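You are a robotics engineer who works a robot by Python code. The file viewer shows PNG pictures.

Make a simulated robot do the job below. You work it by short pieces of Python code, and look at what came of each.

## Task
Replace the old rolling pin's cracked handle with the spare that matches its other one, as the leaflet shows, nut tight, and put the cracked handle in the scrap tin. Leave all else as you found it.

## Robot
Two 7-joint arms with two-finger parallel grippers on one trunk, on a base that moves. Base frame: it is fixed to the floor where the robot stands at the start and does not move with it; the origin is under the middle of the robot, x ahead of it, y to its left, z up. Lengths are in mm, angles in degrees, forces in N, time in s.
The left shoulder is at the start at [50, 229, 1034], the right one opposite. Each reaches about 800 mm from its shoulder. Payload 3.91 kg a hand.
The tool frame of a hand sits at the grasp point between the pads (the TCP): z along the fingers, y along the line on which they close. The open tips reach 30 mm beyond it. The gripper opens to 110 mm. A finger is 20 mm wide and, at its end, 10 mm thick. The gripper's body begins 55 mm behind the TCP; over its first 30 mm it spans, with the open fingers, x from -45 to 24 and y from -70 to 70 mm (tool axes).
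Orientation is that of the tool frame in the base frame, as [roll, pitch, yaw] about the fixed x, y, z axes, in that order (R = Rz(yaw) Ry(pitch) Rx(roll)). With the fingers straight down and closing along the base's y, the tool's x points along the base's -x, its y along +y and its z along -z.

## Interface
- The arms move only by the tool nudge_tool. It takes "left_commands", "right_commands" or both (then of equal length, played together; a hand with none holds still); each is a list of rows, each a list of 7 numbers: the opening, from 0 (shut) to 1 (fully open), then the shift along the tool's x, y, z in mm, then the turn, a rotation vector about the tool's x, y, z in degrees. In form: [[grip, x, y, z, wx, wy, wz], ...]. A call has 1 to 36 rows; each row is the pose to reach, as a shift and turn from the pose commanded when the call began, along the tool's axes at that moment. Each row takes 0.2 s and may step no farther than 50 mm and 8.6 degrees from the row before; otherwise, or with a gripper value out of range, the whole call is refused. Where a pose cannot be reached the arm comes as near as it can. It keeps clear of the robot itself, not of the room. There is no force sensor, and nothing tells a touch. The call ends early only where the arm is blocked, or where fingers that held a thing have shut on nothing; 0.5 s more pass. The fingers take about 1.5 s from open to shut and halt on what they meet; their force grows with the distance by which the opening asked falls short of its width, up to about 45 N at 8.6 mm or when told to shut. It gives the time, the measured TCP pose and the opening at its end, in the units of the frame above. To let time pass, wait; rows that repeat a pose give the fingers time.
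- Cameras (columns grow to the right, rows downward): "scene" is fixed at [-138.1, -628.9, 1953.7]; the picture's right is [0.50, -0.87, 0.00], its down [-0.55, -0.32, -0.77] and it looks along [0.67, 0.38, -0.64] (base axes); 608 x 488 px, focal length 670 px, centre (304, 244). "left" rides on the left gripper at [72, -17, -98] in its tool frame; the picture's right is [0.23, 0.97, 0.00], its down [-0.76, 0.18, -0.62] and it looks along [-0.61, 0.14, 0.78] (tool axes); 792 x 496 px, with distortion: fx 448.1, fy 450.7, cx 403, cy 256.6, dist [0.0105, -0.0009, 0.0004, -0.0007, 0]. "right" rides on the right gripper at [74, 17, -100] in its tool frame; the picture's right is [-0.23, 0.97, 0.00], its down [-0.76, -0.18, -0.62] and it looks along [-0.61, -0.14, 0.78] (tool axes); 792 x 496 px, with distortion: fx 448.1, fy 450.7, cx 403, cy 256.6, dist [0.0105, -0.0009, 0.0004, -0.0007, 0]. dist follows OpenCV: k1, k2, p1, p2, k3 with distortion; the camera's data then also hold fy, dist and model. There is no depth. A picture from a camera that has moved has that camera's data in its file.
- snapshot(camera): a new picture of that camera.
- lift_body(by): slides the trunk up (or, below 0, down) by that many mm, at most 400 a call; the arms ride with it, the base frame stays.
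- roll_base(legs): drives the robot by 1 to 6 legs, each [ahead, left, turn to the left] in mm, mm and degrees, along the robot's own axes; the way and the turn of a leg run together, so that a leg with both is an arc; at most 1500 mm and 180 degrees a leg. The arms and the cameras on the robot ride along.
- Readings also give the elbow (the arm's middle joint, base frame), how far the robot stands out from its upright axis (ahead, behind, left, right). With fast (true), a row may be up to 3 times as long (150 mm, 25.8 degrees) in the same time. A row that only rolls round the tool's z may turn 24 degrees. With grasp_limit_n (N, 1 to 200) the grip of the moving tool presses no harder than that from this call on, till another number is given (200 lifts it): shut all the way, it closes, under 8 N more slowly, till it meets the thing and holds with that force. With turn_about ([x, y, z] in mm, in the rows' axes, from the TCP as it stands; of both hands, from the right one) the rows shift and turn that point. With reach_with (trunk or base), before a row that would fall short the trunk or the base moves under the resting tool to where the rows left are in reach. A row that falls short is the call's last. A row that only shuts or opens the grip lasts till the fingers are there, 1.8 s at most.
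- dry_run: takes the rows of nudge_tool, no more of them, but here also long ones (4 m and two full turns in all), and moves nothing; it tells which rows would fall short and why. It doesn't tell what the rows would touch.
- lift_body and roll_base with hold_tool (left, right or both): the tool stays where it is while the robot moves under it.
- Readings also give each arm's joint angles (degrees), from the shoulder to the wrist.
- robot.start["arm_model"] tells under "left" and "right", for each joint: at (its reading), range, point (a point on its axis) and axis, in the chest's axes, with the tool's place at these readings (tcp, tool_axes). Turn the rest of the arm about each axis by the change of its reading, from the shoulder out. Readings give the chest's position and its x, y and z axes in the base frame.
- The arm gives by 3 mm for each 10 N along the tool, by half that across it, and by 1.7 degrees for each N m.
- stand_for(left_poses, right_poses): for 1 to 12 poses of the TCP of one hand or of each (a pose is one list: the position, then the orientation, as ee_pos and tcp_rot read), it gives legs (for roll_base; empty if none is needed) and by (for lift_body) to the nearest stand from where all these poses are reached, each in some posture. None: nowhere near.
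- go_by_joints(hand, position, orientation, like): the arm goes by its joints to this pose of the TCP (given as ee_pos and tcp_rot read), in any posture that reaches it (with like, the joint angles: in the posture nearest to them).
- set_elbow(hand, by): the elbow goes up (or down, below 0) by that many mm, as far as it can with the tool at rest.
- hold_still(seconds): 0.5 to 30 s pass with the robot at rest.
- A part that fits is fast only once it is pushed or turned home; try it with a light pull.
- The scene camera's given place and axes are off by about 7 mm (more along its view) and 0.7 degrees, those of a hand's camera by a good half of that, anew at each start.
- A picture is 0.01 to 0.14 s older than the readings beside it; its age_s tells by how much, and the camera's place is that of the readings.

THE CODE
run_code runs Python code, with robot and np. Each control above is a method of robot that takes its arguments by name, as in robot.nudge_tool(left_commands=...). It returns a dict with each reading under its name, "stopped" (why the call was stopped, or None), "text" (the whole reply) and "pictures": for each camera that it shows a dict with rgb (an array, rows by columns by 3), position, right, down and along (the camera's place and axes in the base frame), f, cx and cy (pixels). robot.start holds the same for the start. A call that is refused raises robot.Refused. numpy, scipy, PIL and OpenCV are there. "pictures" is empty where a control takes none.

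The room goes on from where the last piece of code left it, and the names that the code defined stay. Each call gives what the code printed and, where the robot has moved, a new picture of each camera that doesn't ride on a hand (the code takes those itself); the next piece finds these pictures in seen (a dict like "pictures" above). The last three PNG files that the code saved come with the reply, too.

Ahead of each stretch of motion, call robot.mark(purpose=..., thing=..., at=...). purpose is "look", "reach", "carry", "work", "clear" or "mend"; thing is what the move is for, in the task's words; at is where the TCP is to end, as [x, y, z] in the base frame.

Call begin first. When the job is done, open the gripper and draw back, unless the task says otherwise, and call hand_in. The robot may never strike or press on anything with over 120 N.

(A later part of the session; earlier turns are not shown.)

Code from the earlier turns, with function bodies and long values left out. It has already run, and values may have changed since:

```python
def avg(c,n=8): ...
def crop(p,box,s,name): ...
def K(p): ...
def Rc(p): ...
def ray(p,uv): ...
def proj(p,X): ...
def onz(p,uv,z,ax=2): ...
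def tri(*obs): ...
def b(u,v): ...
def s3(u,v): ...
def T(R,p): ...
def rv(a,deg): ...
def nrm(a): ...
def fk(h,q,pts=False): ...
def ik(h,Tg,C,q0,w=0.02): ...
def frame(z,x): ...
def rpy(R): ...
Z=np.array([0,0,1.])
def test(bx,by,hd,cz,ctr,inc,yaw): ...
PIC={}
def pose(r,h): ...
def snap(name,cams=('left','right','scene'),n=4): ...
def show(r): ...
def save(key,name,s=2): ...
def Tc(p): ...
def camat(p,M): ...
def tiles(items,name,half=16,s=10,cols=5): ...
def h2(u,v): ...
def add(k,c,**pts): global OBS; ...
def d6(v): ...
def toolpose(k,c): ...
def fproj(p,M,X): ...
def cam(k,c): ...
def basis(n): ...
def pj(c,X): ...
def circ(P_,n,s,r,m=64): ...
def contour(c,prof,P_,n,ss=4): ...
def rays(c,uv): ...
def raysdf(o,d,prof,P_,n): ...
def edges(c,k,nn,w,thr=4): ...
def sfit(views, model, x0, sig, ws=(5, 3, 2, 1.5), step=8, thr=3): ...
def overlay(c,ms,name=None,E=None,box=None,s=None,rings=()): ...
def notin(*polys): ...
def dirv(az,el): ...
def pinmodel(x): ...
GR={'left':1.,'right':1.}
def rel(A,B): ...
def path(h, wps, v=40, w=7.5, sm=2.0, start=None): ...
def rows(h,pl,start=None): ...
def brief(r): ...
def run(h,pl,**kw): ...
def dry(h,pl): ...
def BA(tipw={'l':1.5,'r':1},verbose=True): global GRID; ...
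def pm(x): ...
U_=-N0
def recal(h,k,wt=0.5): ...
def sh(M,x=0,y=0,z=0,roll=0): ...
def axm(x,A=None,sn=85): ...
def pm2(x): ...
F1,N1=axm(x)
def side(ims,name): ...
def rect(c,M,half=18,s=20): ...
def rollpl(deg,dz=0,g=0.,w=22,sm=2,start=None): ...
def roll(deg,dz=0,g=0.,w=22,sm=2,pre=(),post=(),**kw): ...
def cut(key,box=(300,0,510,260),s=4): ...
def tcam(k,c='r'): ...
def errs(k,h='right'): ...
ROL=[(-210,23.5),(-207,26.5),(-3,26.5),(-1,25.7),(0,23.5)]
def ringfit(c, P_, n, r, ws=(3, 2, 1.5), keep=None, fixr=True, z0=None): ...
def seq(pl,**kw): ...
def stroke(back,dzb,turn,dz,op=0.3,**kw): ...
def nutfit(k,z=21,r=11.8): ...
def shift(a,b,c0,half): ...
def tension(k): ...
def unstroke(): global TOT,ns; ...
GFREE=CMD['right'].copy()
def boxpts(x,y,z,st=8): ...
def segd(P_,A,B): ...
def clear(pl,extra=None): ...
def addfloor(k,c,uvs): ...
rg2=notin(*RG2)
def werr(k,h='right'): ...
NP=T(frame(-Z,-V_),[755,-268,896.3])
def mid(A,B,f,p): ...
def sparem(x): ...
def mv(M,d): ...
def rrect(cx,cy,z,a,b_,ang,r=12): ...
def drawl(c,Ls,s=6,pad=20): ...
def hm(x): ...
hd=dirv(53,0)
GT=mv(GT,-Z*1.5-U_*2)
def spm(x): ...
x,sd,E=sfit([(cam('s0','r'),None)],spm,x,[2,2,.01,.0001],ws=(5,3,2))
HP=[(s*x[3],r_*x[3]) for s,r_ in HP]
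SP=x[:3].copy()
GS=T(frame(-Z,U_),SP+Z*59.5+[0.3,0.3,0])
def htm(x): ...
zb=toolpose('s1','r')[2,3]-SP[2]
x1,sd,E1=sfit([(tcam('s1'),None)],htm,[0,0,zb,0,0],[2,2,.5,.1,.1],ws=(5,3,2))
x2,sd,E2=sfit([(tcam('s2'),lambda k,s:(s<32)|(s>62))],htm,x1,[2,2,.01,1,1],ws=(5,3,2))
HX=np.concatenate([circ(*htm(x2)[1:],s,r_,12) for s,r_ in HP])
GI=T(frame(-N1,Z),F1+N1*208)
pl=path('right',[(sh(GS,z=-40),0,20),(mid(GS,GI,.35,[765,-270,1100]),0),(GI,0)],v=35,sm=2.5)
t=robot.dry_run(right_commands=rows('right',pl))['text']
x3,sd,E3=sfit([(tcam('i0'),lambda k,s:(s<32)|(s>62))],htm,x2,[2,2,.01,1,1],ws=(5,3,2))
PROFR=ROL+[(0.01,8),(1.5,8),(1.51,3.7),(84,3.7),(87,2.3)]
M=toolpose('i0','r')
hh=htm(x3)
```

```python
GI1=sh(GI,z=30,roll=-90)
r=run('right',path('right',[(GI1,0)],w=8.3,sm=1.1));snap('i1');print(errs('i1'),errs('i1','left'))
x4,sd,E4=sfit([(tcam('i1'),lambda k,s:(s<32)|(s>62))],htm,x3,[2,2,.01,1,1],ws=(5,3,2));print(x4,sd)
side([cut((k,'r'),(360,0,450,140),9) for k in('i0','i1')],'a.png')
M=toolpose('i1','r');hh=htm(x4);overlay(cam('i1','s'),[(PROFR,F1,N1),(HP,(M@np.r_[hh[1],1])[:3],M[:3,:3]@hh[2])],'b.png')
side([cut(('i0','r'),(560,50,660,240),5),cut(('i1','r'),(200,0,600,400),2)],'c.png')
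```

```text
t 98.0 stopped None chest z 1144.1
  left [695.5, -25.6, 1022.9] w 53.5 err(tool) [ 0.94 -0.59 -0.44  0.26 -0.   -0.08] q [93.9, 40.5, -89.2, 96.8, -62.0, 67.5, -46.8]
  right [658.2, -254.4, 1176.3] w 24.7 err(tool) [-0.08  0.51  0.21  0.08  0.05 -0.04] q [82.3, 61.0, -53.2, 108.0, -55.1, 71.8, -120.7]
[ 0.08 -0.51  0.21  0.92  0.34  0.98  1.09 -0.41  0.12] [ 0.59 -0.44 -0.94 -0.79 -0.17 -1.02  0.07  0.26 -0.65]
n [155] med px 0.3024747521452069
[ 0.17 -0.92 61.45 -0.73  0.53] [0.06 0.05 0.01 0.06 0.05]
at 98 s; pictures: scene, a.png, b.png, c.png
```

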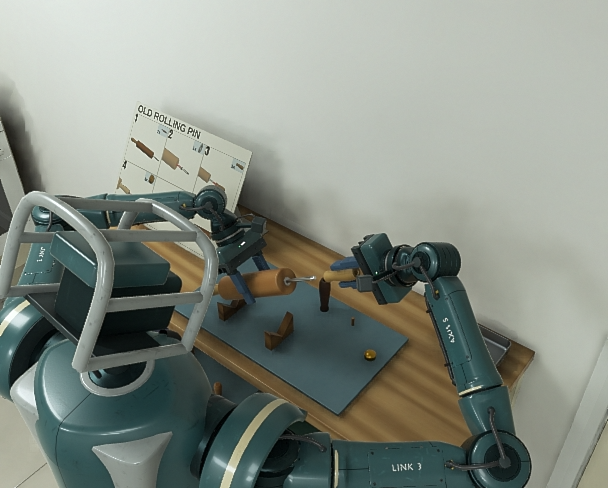

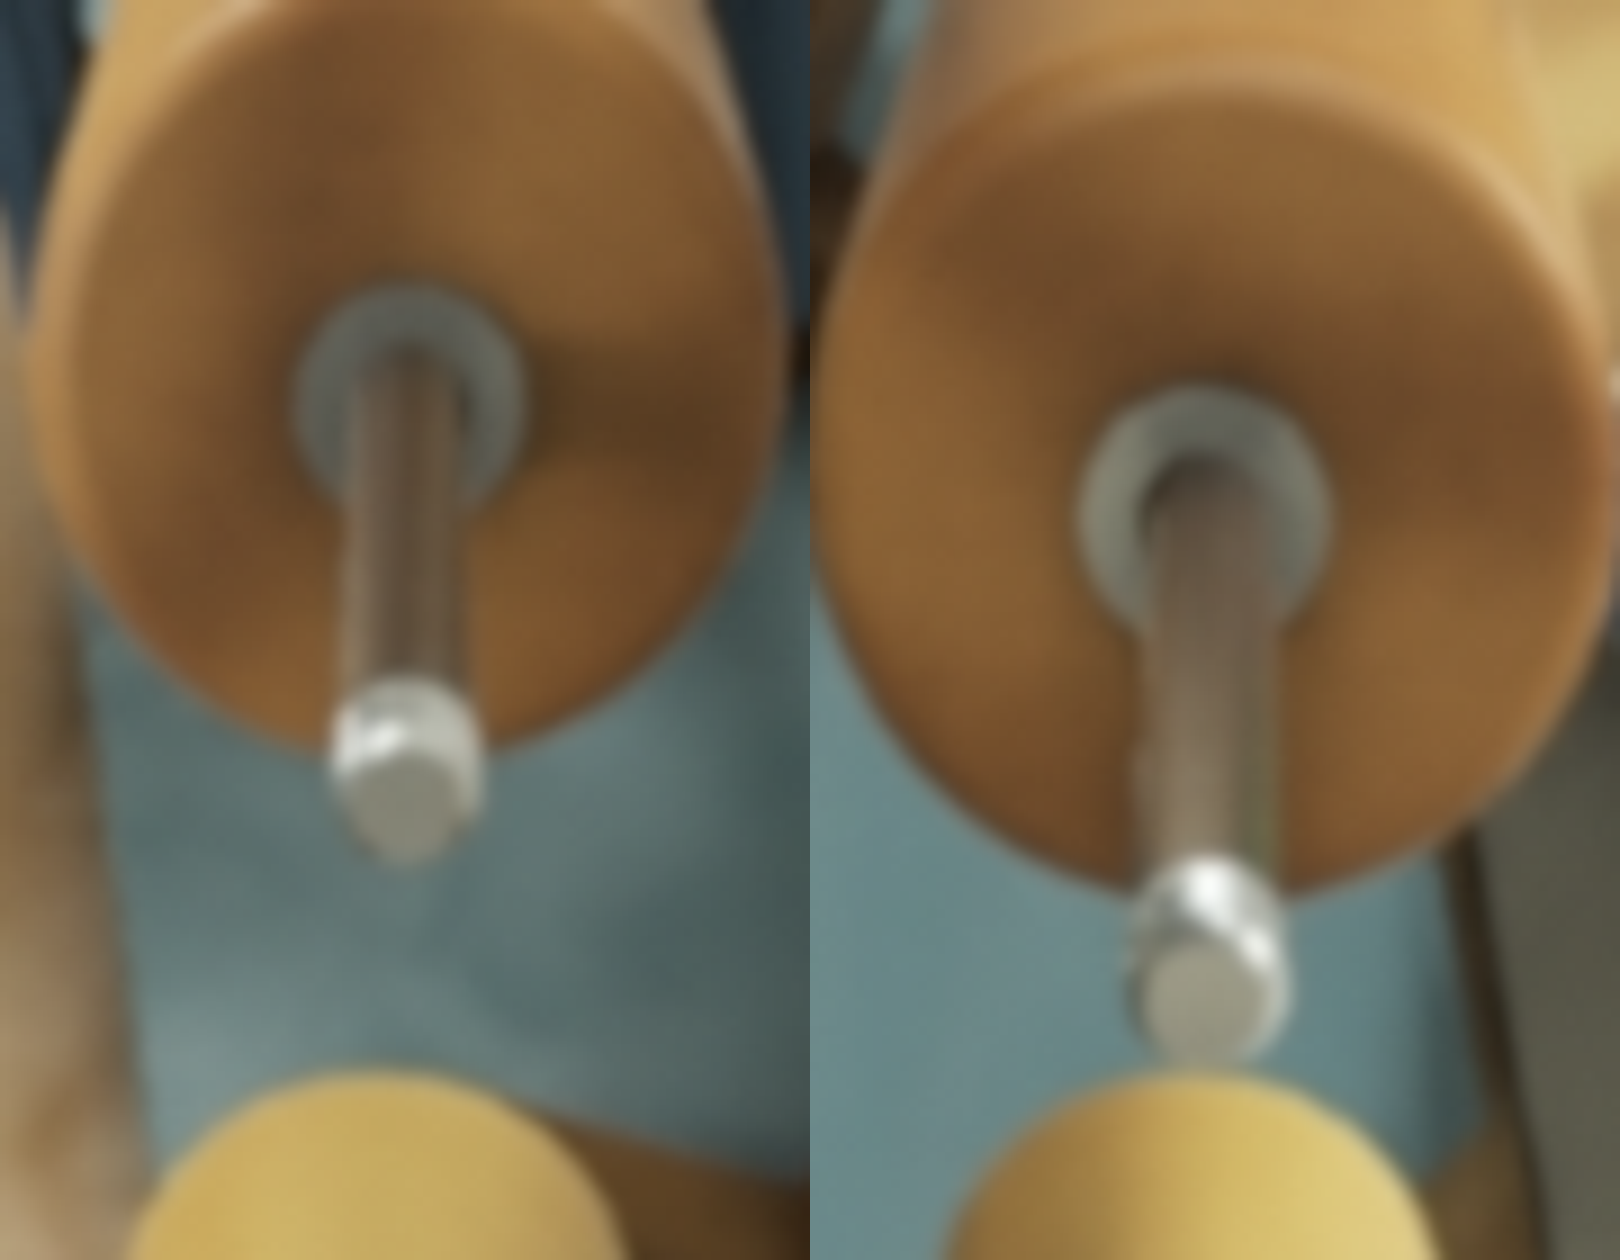

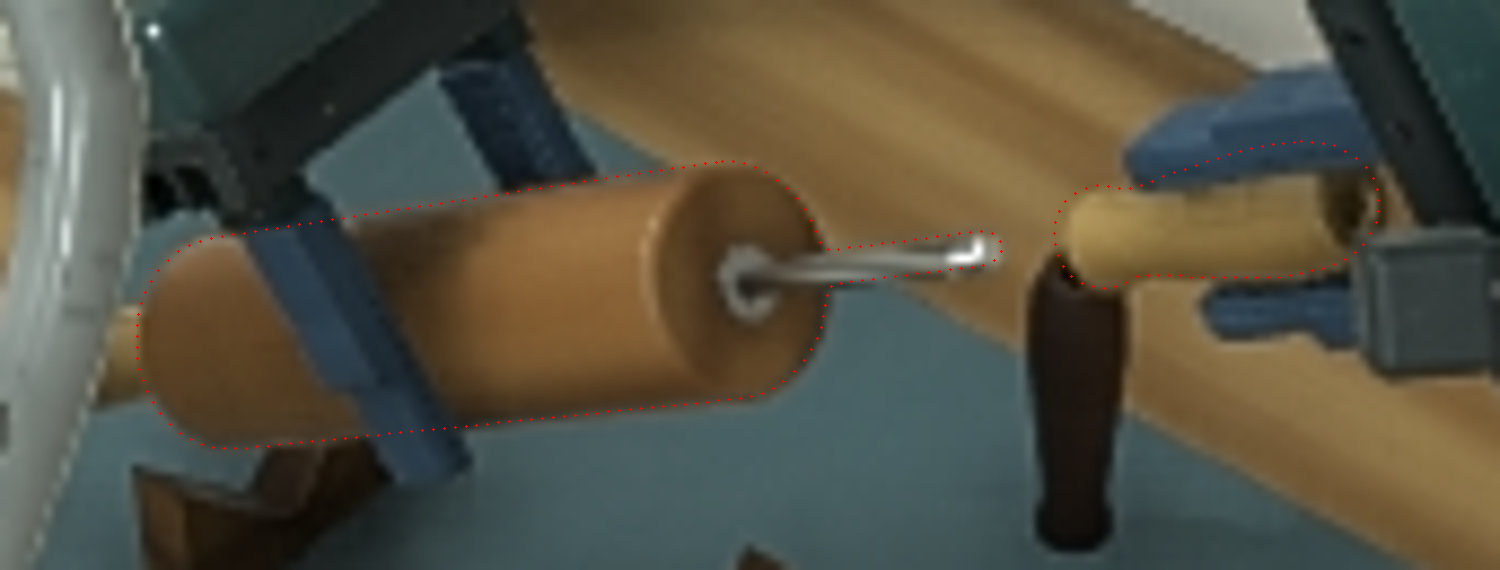

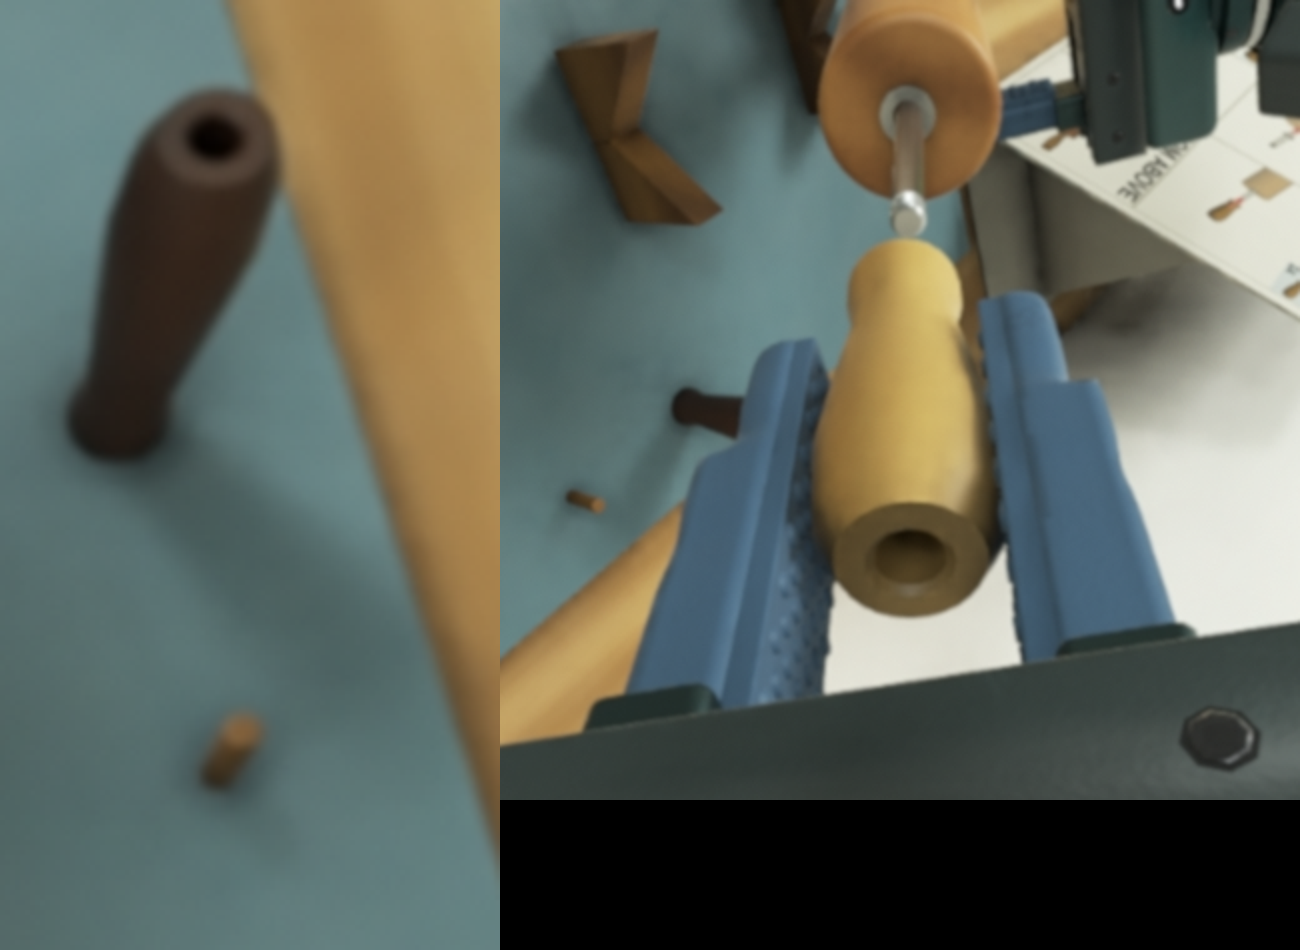

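```python
def c9(u,v): return (360+u/9-.5,v/9-.5)
tip,e=tri((cam('i0','r'),c9(405,808)),(cam('i1','r'),c9(394,1000)));print(tip,e)
tip2,e=tri((cam('i0','r'),c9(405,808)),(cam('i1','r'),c9(394,1000)),(cam('h0','r'),h2(823,372)),(cam('h1','r'),(280+433/3-.5,909/3-.5)));print(tip2,e)
wa,e=tri((cam('i0','r'),c9(408,407)),(cam('i1','r'),c9(399,520)));print(wa,e)
Mi=np.linalg.inv(toolpose('i1','r'));Ai=np.linalg.inv(T(GI1[:3,:3],F1))
for n,p in(('tip',tip),('tip2',tip2),('wa',wa)): print(n,'tool',(Mi@np.r_[p,1])[:3],'pin',(Ai@np.r_[p,1])[:3])
for z in (90,92,94): print(z,onz(tcam('i1'),c9(394,1000),z),onz(tcam('i0'),c9(405,808),z+30),onz(tcam('i1'),c9(399,520),z+84),onz(tcam('i0'),c9(408,407),z+114))
print(htm(x4)[1:])
```

```text
[ 669.16 -180.07 1123.15] [0.3, 0.3]
[ 669.35 -179.11 1122.1 ] [0.4, 0.5, 0.3, 0.1]
[ 679.71 -114.28 1077.08] [0.3, 0.3]
tip tool [ 1.1  -0.33 91.64] pin [  0.54  -0.55 -85.76]
tip2 tool [ 1.06 -0.63 93.04] pin [  0.5   -0.85 -84.37]
wa tool [  0.85  -0.12 172.65] pin [ 0.25 -0.6  -4.75]
90 [ 1.85  0.04 90.  ] [  0.63   0.34 120.  ] [  0.64   0.04 174.  ] [ -0.14   0.51 204.  ]
92 [ 1.11 -0.13 92.  ] [ -0.02   0.19 122.  ] [  0.12  -0.09 176.  ] [ -0.61   0.4  206.  ]
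94 [ 0.37 -0.3  94.  ] [ -0.67   0.04 124.  ] [ -0.4   -0.21 178.  ] [ -1.08   0.3  208.  ]
(array([ 0.17, -0.92, 61.45]), array([-0.01,  0.01, -1.  ]))
at 98 s; pictures: none, as the robot has not moved
```

```python
Pm=T(np.eye(3),[0,0,61.45]);GI2=GI1@Pm@d6(np.array([0.45,0.6,0,-0.5,-0.6,0]))@np.linalg.inv(Pm)
robot.mark(purpose='work',thing='matching spare handle',at=mv(GI2,-N1*116)[:3,3].round().tolist())
r=run('right',path('right',[(mv(GI2,-N1*22),0,10),(mv(GI2,-N1*42),0,4)],sm=1.5));snap('i2');print(errs('i2'),errs('i2','left'),tension('i2'))
x5,sd,E4=sfit([(tcam('i2'),lambda k,s:(s<32)|(s>62))],htm,x4,[2,2,.01,1,1],ws=(5,3,2));print(x5,sd)
side([cut(('i2','r'),(300,0,510,320),3),cut(('i2','s'),(240,230,360,320),8)],'a.png')
```

```text
t 100.0 stopped None chest z 1144.1
  left [695.2, -25.6, 1022.7] w 53.5 err(tool) [ 0.86 -0.29 -0.25  0.07  0.1   0.33] q [93.8, 40.5, -89.1, 96.9, -62.0, 67.5, -47.1]
  right [663.1, -220.1, 1154.1] w 24.7 err(tool) [-0.74  1.86 -0.64  0.28 -0.18  0.17] q [80.3, 57.9, -55.5, 111.3, -60.6, 66.1, -117.3]
[ 0.73 -1.86 -0.68 -1.12 -0.52 -1.02 -0.05  0.4  -0.03] [ 0.29 -0.25 -0.86 -1.35  0.39 -1.92 -0.54  0.65 -1.07] -0.49187750343292014
n [152] med px 0.2646182382347321
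[ 0.22 -0.92 61.45 -0.79  0.52] [0.05 0.05 0.01 0.06 0.05]
at 100 s; pictures: scene, a.png
```

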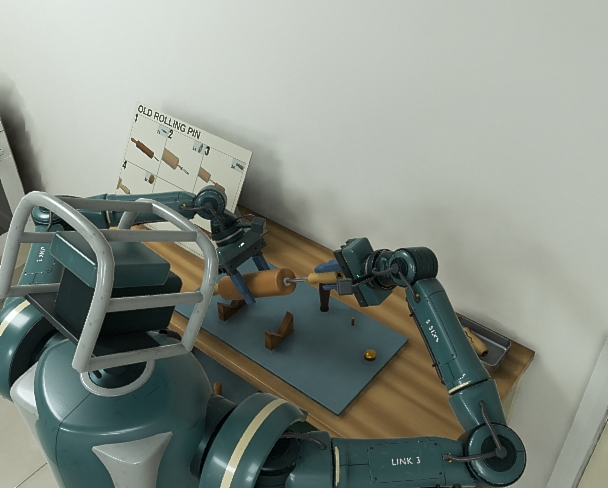

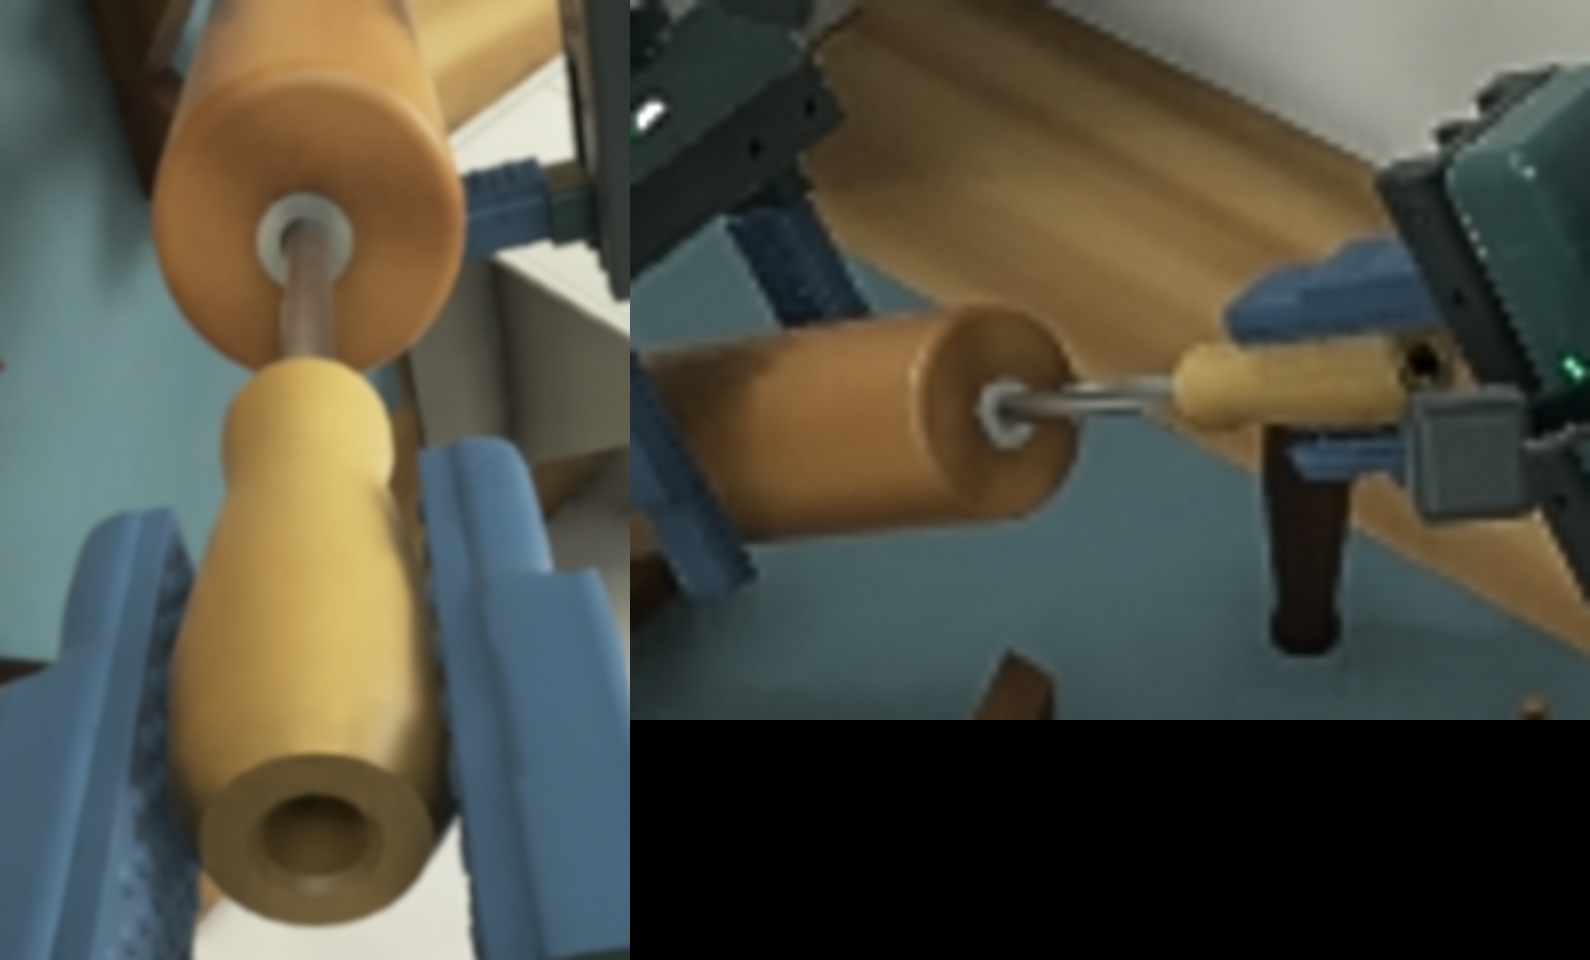

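```python
GI3=sh(GI2,x=0.3,y=-0.4)
r=run('right',path('right',[(mv(GI3,-N1*107),0,12),(mv(GI3,-N1*120),0,5)],sm=1.5));snap('i3');print(errs('i3'),errs('i3','left'),tension('i3'))
x5,sd,E4=sfit([(tcam('i3'),lambda k,s:(s<32)|(s>62))],htm,x4,[2,2,1,1,1],ws=(5,3,2));print(x5,sd)
side([cut(('i3','r'),(300,0,510,340),3),cut(('i3','s'),(240,230,360,320),8)],'a.png')
```

```text
t 102.4 stopped None chest z 1144.1
  left [695.2, -25.4, 1022.6] w 53.5 err(tool) [ 0.64 -0.26 -0.28  0.17  0.    0.33] q [93.8, 40.6, -89.1, 96.9, -62.0, 67.5, -47.1]
  right [672.1, -158.0, 1107.1] w 24.7 err(tool) [-0.36 -0.77 -0.34 -0.02  0.02  0.28] q [77.4, 49.4, -60.9, 112.3, -71.0, 58.2, -112.1]
[ 0.36  0.77 -0.33  1.88  0.8  -0.74  0.76 -0.27 -0.29] [ 0.26 -0.28 -0.64 -1.35  0.34 -1.67 -0.37  0.23 -0.48] -0.724639511451646
n [140] med px 0.3330511908440589
[-0.23 -0.97 62.04 -0.9   0.44] [0.1  0.06 0.24 0.15 0.06]
at 102 s; pictures: scene, a.png
```

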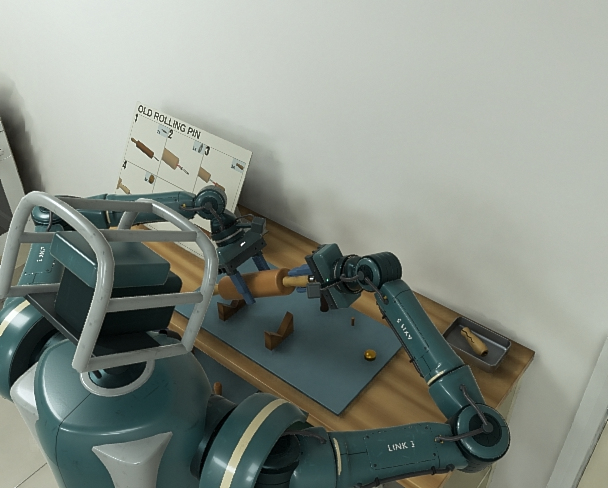

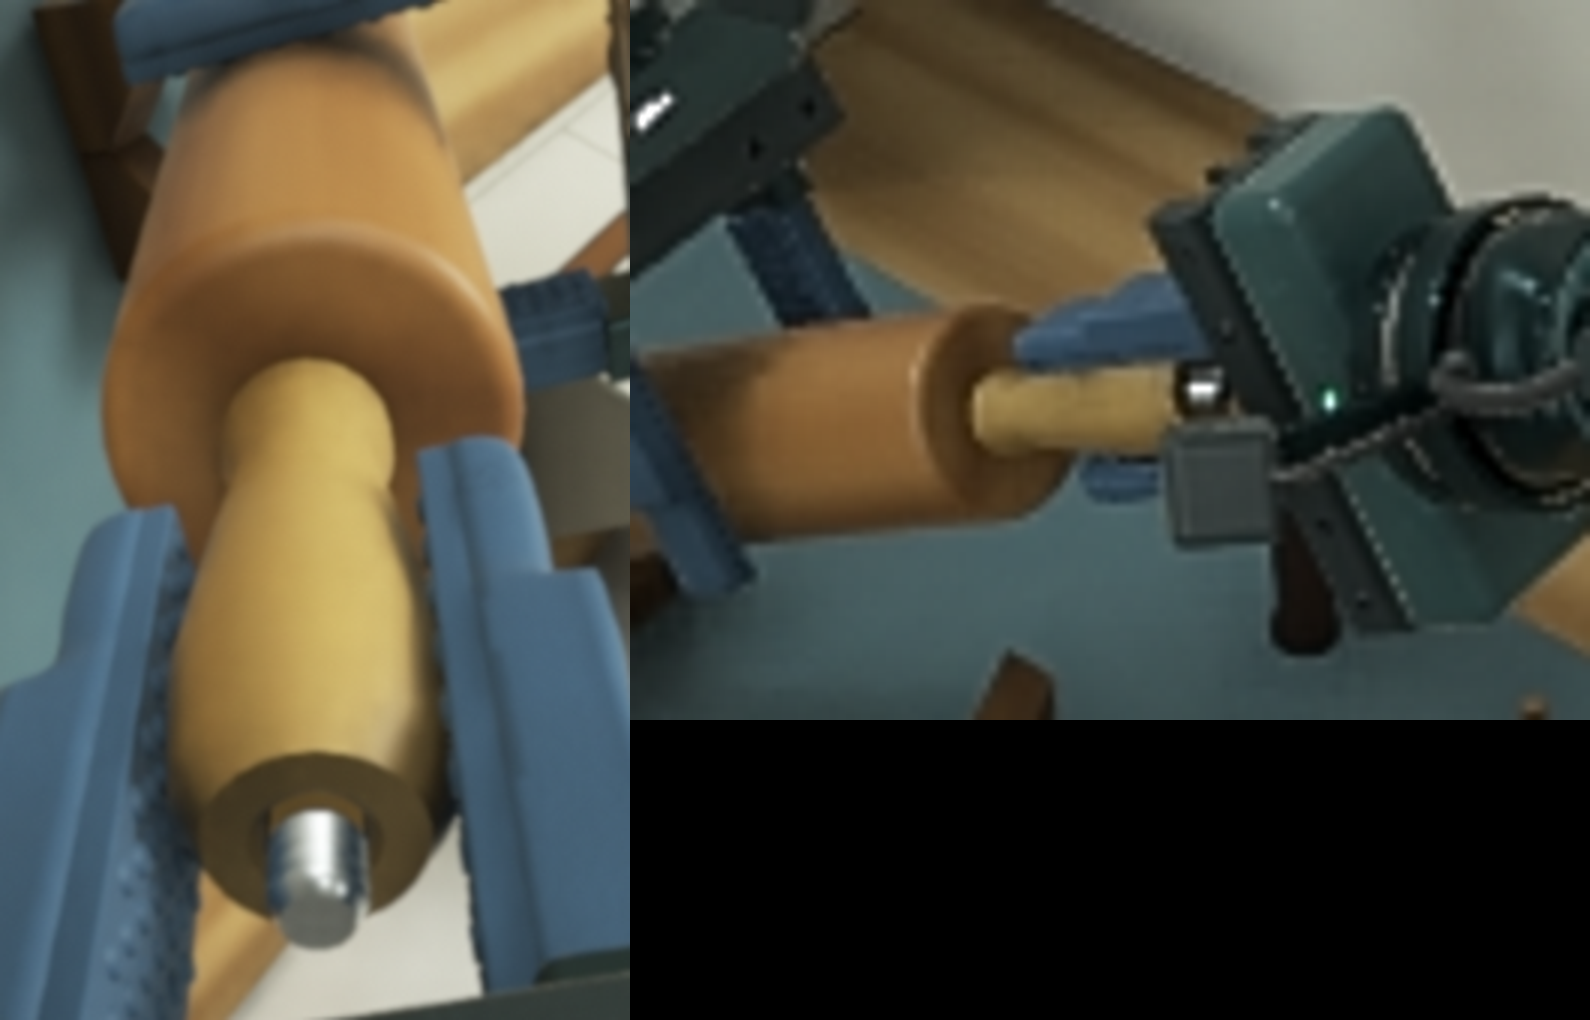

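```python
c=tcam('i3');print(onz(c,(300+320/3-.5,920/3-.5),-.8,0),onz(c,(300+316/3-.5,836/3-.5),-.8,0))
c=tcam('h1');A_,B_=[onz(c,(280+u/3-.5,v/3-.5),z) for u,v,z in((433,909,0),(420,830,5))];print(A_,B_,np.linalg.norm(A_-B_))
r=run('right',path('right',[(mv(GI3,-N1*126),0,3)],sm=1));snap('i4');print(errs('i4'),errs('i4','left'),tension('i4'))
print(shift(PIC['i3','r']['rgb'],PIC['i4','r']['rgb'],(406,303),(12,12)),shift(PIC['i3','r']['rgb'],PIC['i4','r']['rgb'],(405,250),(25,6)))
side([cut(('i3','r'),(300,0,510,340),3),cut(('i4','r'),(300,0,510,340),3)],'a.png')
```

```text
[ -0.8    0.2  -23.19] [ -0.8   -0.1  -13.45]
[-23.16   0.63   0.  ] [-16.94   0.74   5.  ] 7.984654228029633
t 103.4 stopped None chest z 1144.1
  left [695.4, -22.5, 1021.3] w 53.5 err(tool) [-2.48 -0.   -0.88  0.11  0.    0.41] q [93.6, 40.9, -89.1, 96.9, -62.0, 67.6, -47.6]
  right [671.6, -155.2, 1106.8] w 24.7 err(tool) [ 0.53  0.55 -3.95 -0.02 -0.12  0.25] q [77.3, 49.1, -61.1, 112.3, -71.6, 57.9, -111.8]
[-0.56 -0.49 -3.96  0.85  0.89 -2.66  1.29 -0.09 -3.61] [ 0.   -0.88  2.48 -0.68  0.32  1.64 -0.54  0.13  2.31] -6.750866015779867
[0.08 0.12] [-0.02  0.03]
at 103 s; pictures: scene, a.png
```

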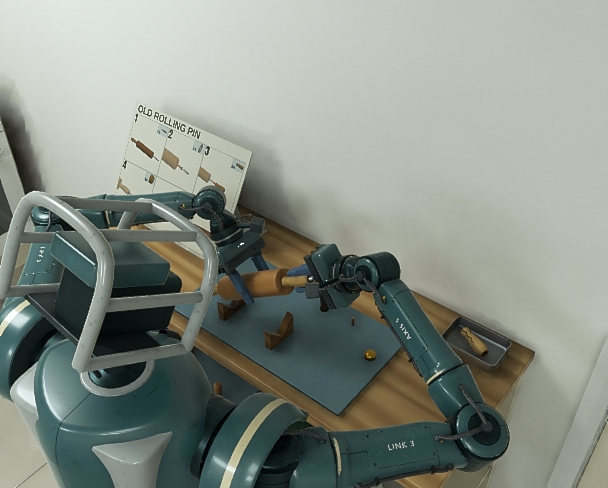

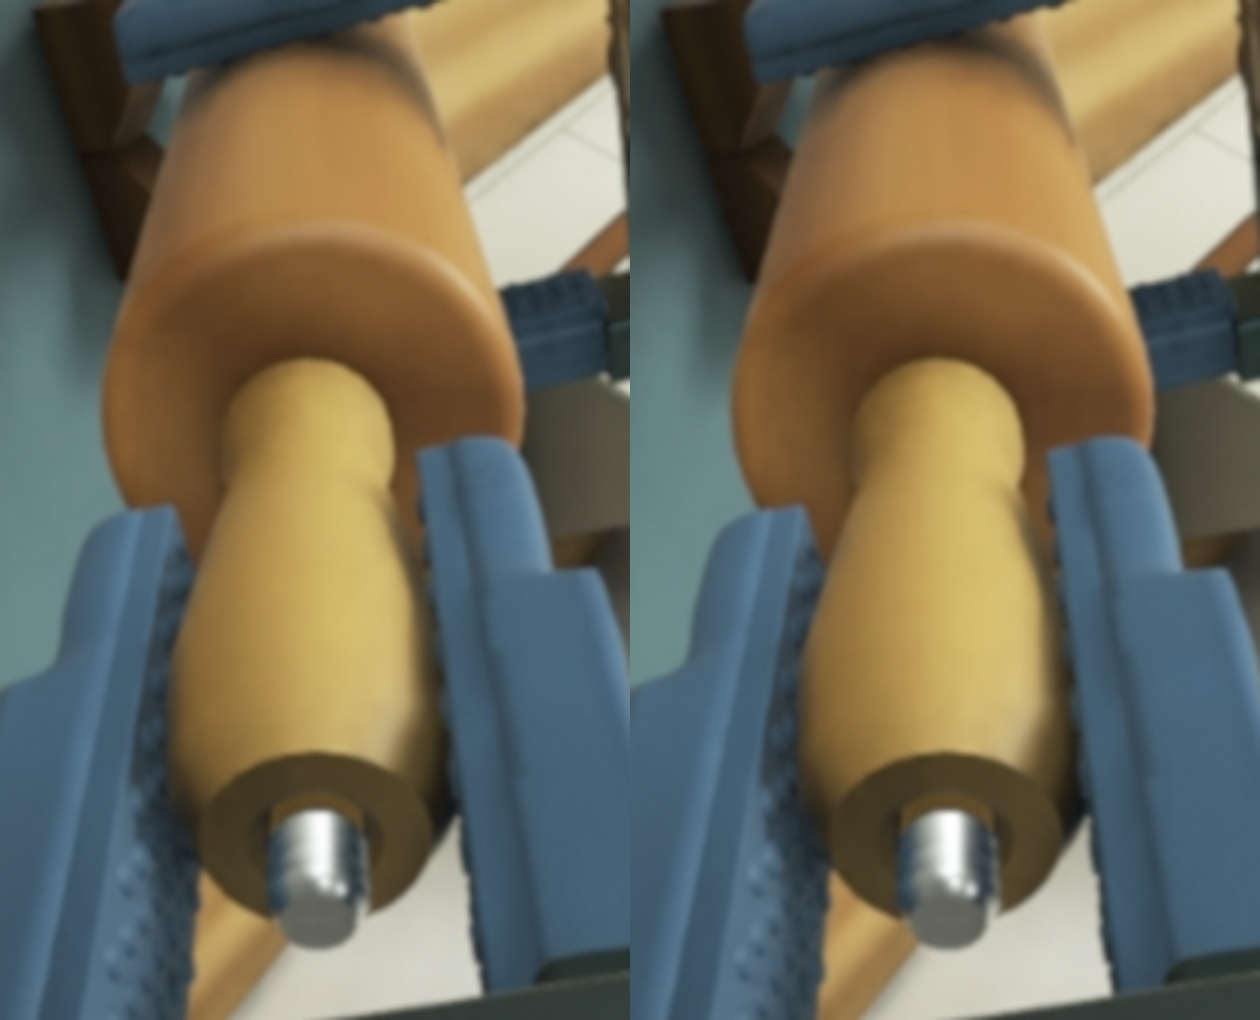

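```python
GB=T(GI1[:3,:3],F1+N1*135)
robot.mark(purpose='clear',thing='matching spare handle',at=GB[:3,3].round().tolist())
M=mv(GI3,-N1*121);GR['right']=0.36
pl=[(M,0),(M,0.36)]+path('right',[(GB,0.36)],v=25,sm=2,start=M)
r=run('right',pl);snap('i5');print(errs('i5'),errs('i5','left'))
NP2=T(NP[:3,:3],np.array([755,-268,899.0])+U_*0.4)
pl=path('right',[(mid(GB,NP2,.5,[715,-285,1125]),0.36),(sh(NP2,z=-40),0.36)],v=38,sm=2.5);clear(pl)
robot.mark(purpose='reach',thing='nut',at=NP2[:3,3].round().tolist())
r=run('right',pl);snap('e0');print(werr('e0'))
zn=toolpose('e0','r')[2,3]-toolpose('d2','r')[2,3]+21.5;Pn,e1,c=nutfit('e0',zn);print(Pn)
side([cut(('i5','r')),overlay(c,[],None,e1,box=(300,0,510,260),s=4)],'a.png')
```

```text
t 105.7 stopped None chest z 1143.3
  left [695.0, -25.9, 1022.6] w 53.5 err(tool) [ 1.07 -0.14  0.02  0.26  0.1  -0.08] q [94.0, 40.5, -89.2, 96.8, -62.0, 67.6, -46.7]
  right [661.8, -222.4, 1150.2] w 39.7 err(tool) [ 1.29 -2.69 -1.48 -0.12  0.19 -0.01] q [80.4, 57.7, -55.8, 110.5, -59.7, 66.6, -118.3]
[-1.28  2.7  -1.47 -1.08  2.33 -1.77 -0.08  2.01 -0.96] [ 0.14  0.02 -1.07 -0.7   0.96 -0.39 -0.01  0.49 -0.62]
min clear body-pin, fingers-pin, left hand, light, dark, mat [ 36.51  26.74 116.76  51.34  91.38  42.5 ] [ 9  0  0 11 11 11]
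t 108.6 stopped None chest z 1143.4
  left [695.0, -26.0, 1022.6] w 53.5 err(tool) [ 1.15 -0.16  0.08  0.26  0.1  -0.08] q [94.0, 40.5, -89.2, 96.8, -62.0, 67.6, -46.7]
  right [755.6, -268.2, 938.8] w 39.7 err(tool) [-0.62 -0.5   0.2  -0.   -0.1  -0.3 ] q [84.2, 34.6, -84.0, 84.3, -95.1, 92.3, -121.9]
[ 0.54 -0.6  -0.2   0.58 -1.13 -0.11  0.91 -1.8  -0.87]
[ 1.09  0.59 60.83]
at 109 s; pictures: scene, a.png
```

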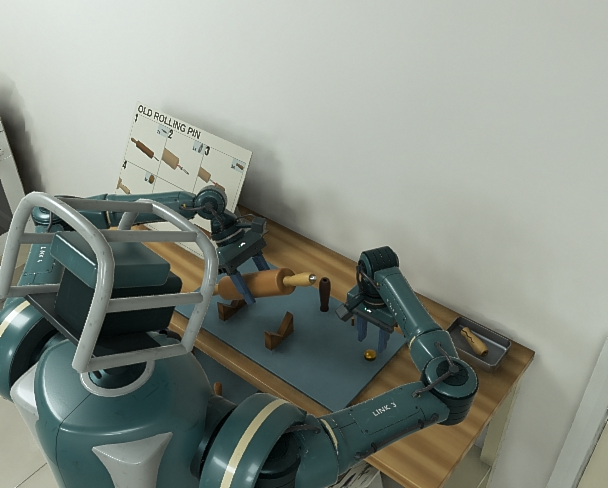

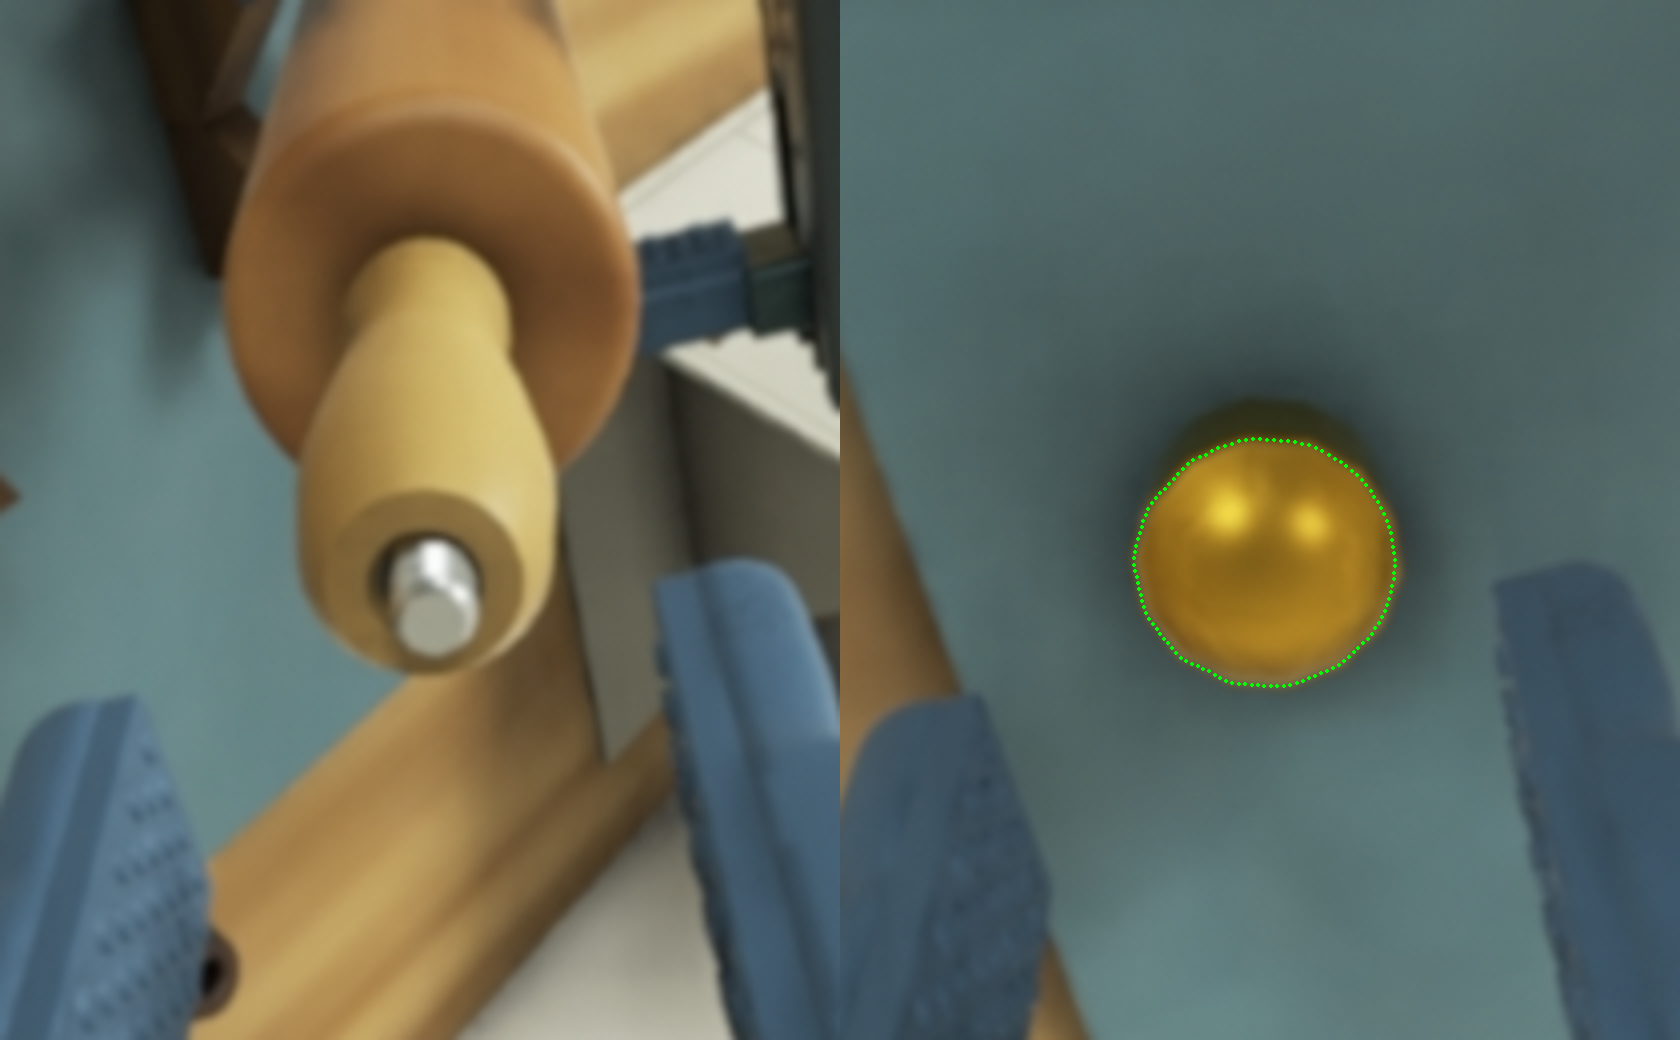

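```python
NP3=sh(NP2,0.4,0.6,-0.3)
r=run('right',path('right',[(NP3,0.3)],v=12,sm=2));snap('e1');print(werr('e1'))
zn=toolpose('e1','r')[2,3]-toolpose('d2','r')[2,3]+21.5;Pn=nutfit('e1',zn)[0];print(Pn,nutfit('e1',21.5)[0])
assert np.abs(Pn[:2]).max()<1.8
r=run('right',[(NP3,0.)]);snap('e2');print(werr('e2'),nutfit('e2',21.5)[0])
side([cut((k,'r')) for k in('d1','e2')],'a.png')
```

```text
t 110.3 stopped None chest z 1143.4
  left [694.9, -26.0, 1022.7] w 53.5 err(tool) [ 1.22 -0.06  0.    0.26  0.1  -0.08] q [94.0, 40.5, -89.2, 96.8, -62.0, 67.6, -46.7]
  right [755.2, -266.6, 899.6] w 32.7 err(tool) [-0.38  0.41 -0.3  -0.1  -0.1  -0.3 ] q [80.5, 34.1, -85.6, 83.4, -97.7, 88.2, -122.2]
[ 0.44  0.35  0.3   0.96 -0.02 -0.22  0.91 -0.64 -1.08]
[ 0.81  0.05 21.32] [ 0.69  0.05 21.5 ]
t 110.8 stopped None chest z 1143.4
  left [694.9, -26.0, 1022.6] w 53.5 err(tool) [ 1.17 -0.06  0.08  0.26  0.1  -0.08] q [94.0, 40.5, -89.2, 96.8, -62.0, 67.6, -46.7]
  right [755.5, -266.7, 899.8] w 23.8 err(tool) [-0.69  0.36 -0.5  -0.1  -0.1  -0.3 ] q [80.5, 34.1, -85.5, 83.3, -97.7, 88.2, -122.2]
[ 0.74  0.25  0.5   1.24 -0.11 -0.04  1.51 -0.81 -0.61] [ 1.01 -0.54 21.5 ]
at 111 s; pictures: scene, a.png
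```

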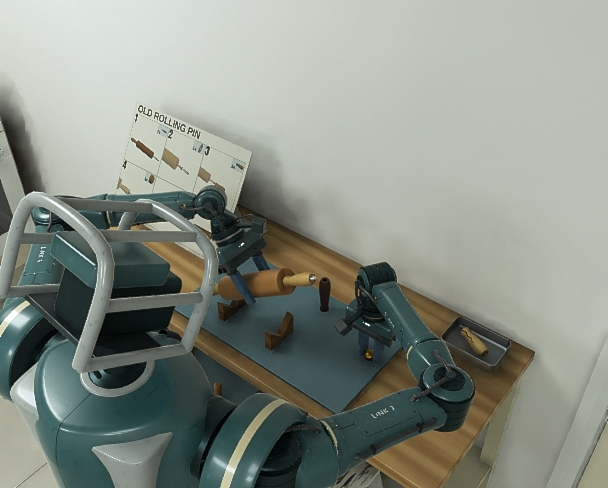

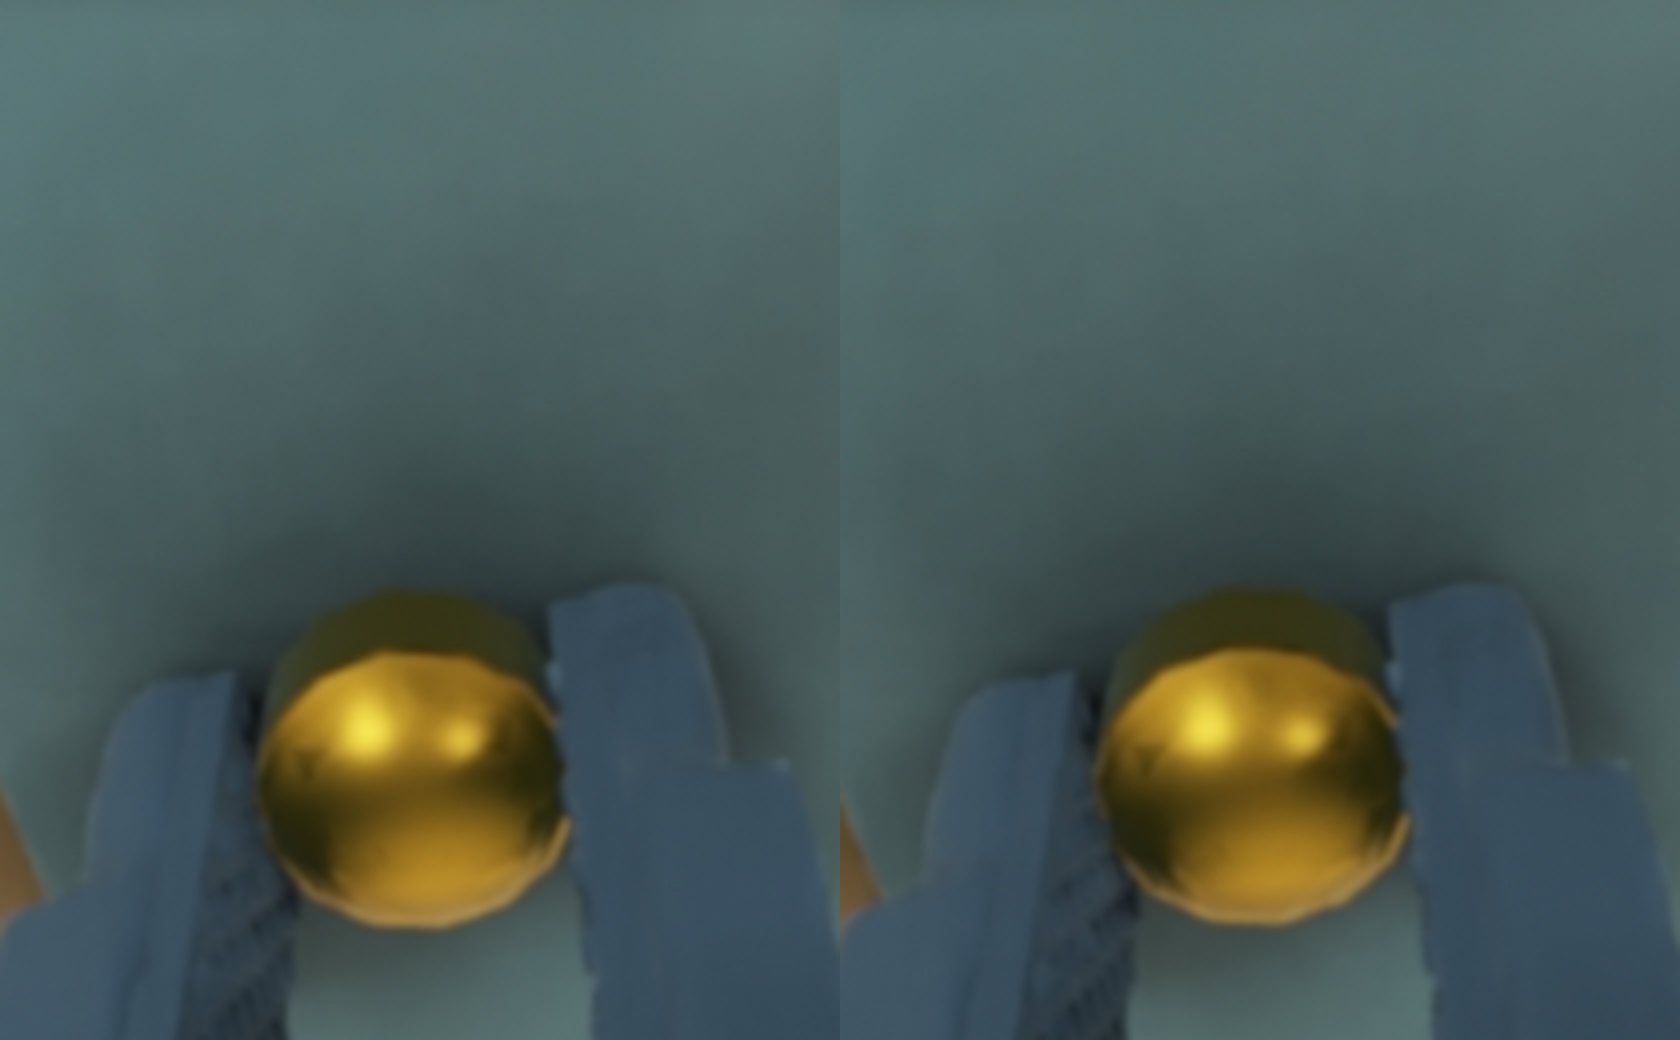

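```python
GA=sh(GFREE,z=-28)
pl=path('right',[(sh(NP3,z=-40),0,25),(mid(NP3,GA,.45,[722,-290,1110]),0),(sh(GA,z=-22),0),(GA,0,12)],v=38,sm=2.5);clear(pl)
t=robot.dry_run(right_commands=rows('right',pl+[(sh(GFREE,z=12),0)]))['text'];print(t);assert 'every row' in t
robot.mark(purpose='carry',thing='nut',at=sh(GFREE,z=8)[:3,3].round().tolist())
r=run('right',pl);snap('f0');print(errs('f0'),errs('f0','left'),nutfit('f0',21.5)[0])
side([cut(('f0','r')),cut(('f0','r'),(365,80,445,170),10)],'a.png');cut(('f0','s'),(240,230,360,320),8).save('b.png')
```

```text
min clear body-pin, fingers-pin, left hand, light, dark, mat [ 43.83  35.79 129.49  18.92  80.51   8.14] [ 1 15 15  0  0  0]
every row is in reach
t 114.3 stopped None chest z 1145.6
  left [695.0, -26.0, 1022.6] w 53.5 err(tool) [ 1.15 -0.16  0.08  0.26  0.1  -0.08] q [93.9, 40.5, -89.2, 96.9, -62.1, 67.5, -46.8]
  right [659.3, -230.0, 1159.8] w 23.8 err(tool) [ 1.39  1.29 -0.98  0.18  0.1   0.26] q [79.4, 57.8, -52.5, 110.3, -60.1, 69.5, -168.3]
[-1.87  0.28 -0.98 -0.49  0.42 -0.02 -0.75 -0.31 -1.14] [ 0.16  0.07 -1.15 -0.69  0.96 -0.38 -0.24 -0.6  -1.73] [ 0.91 -0.43 21.5 ]
at 114 s; pictures: scene, a.png, b.png
```

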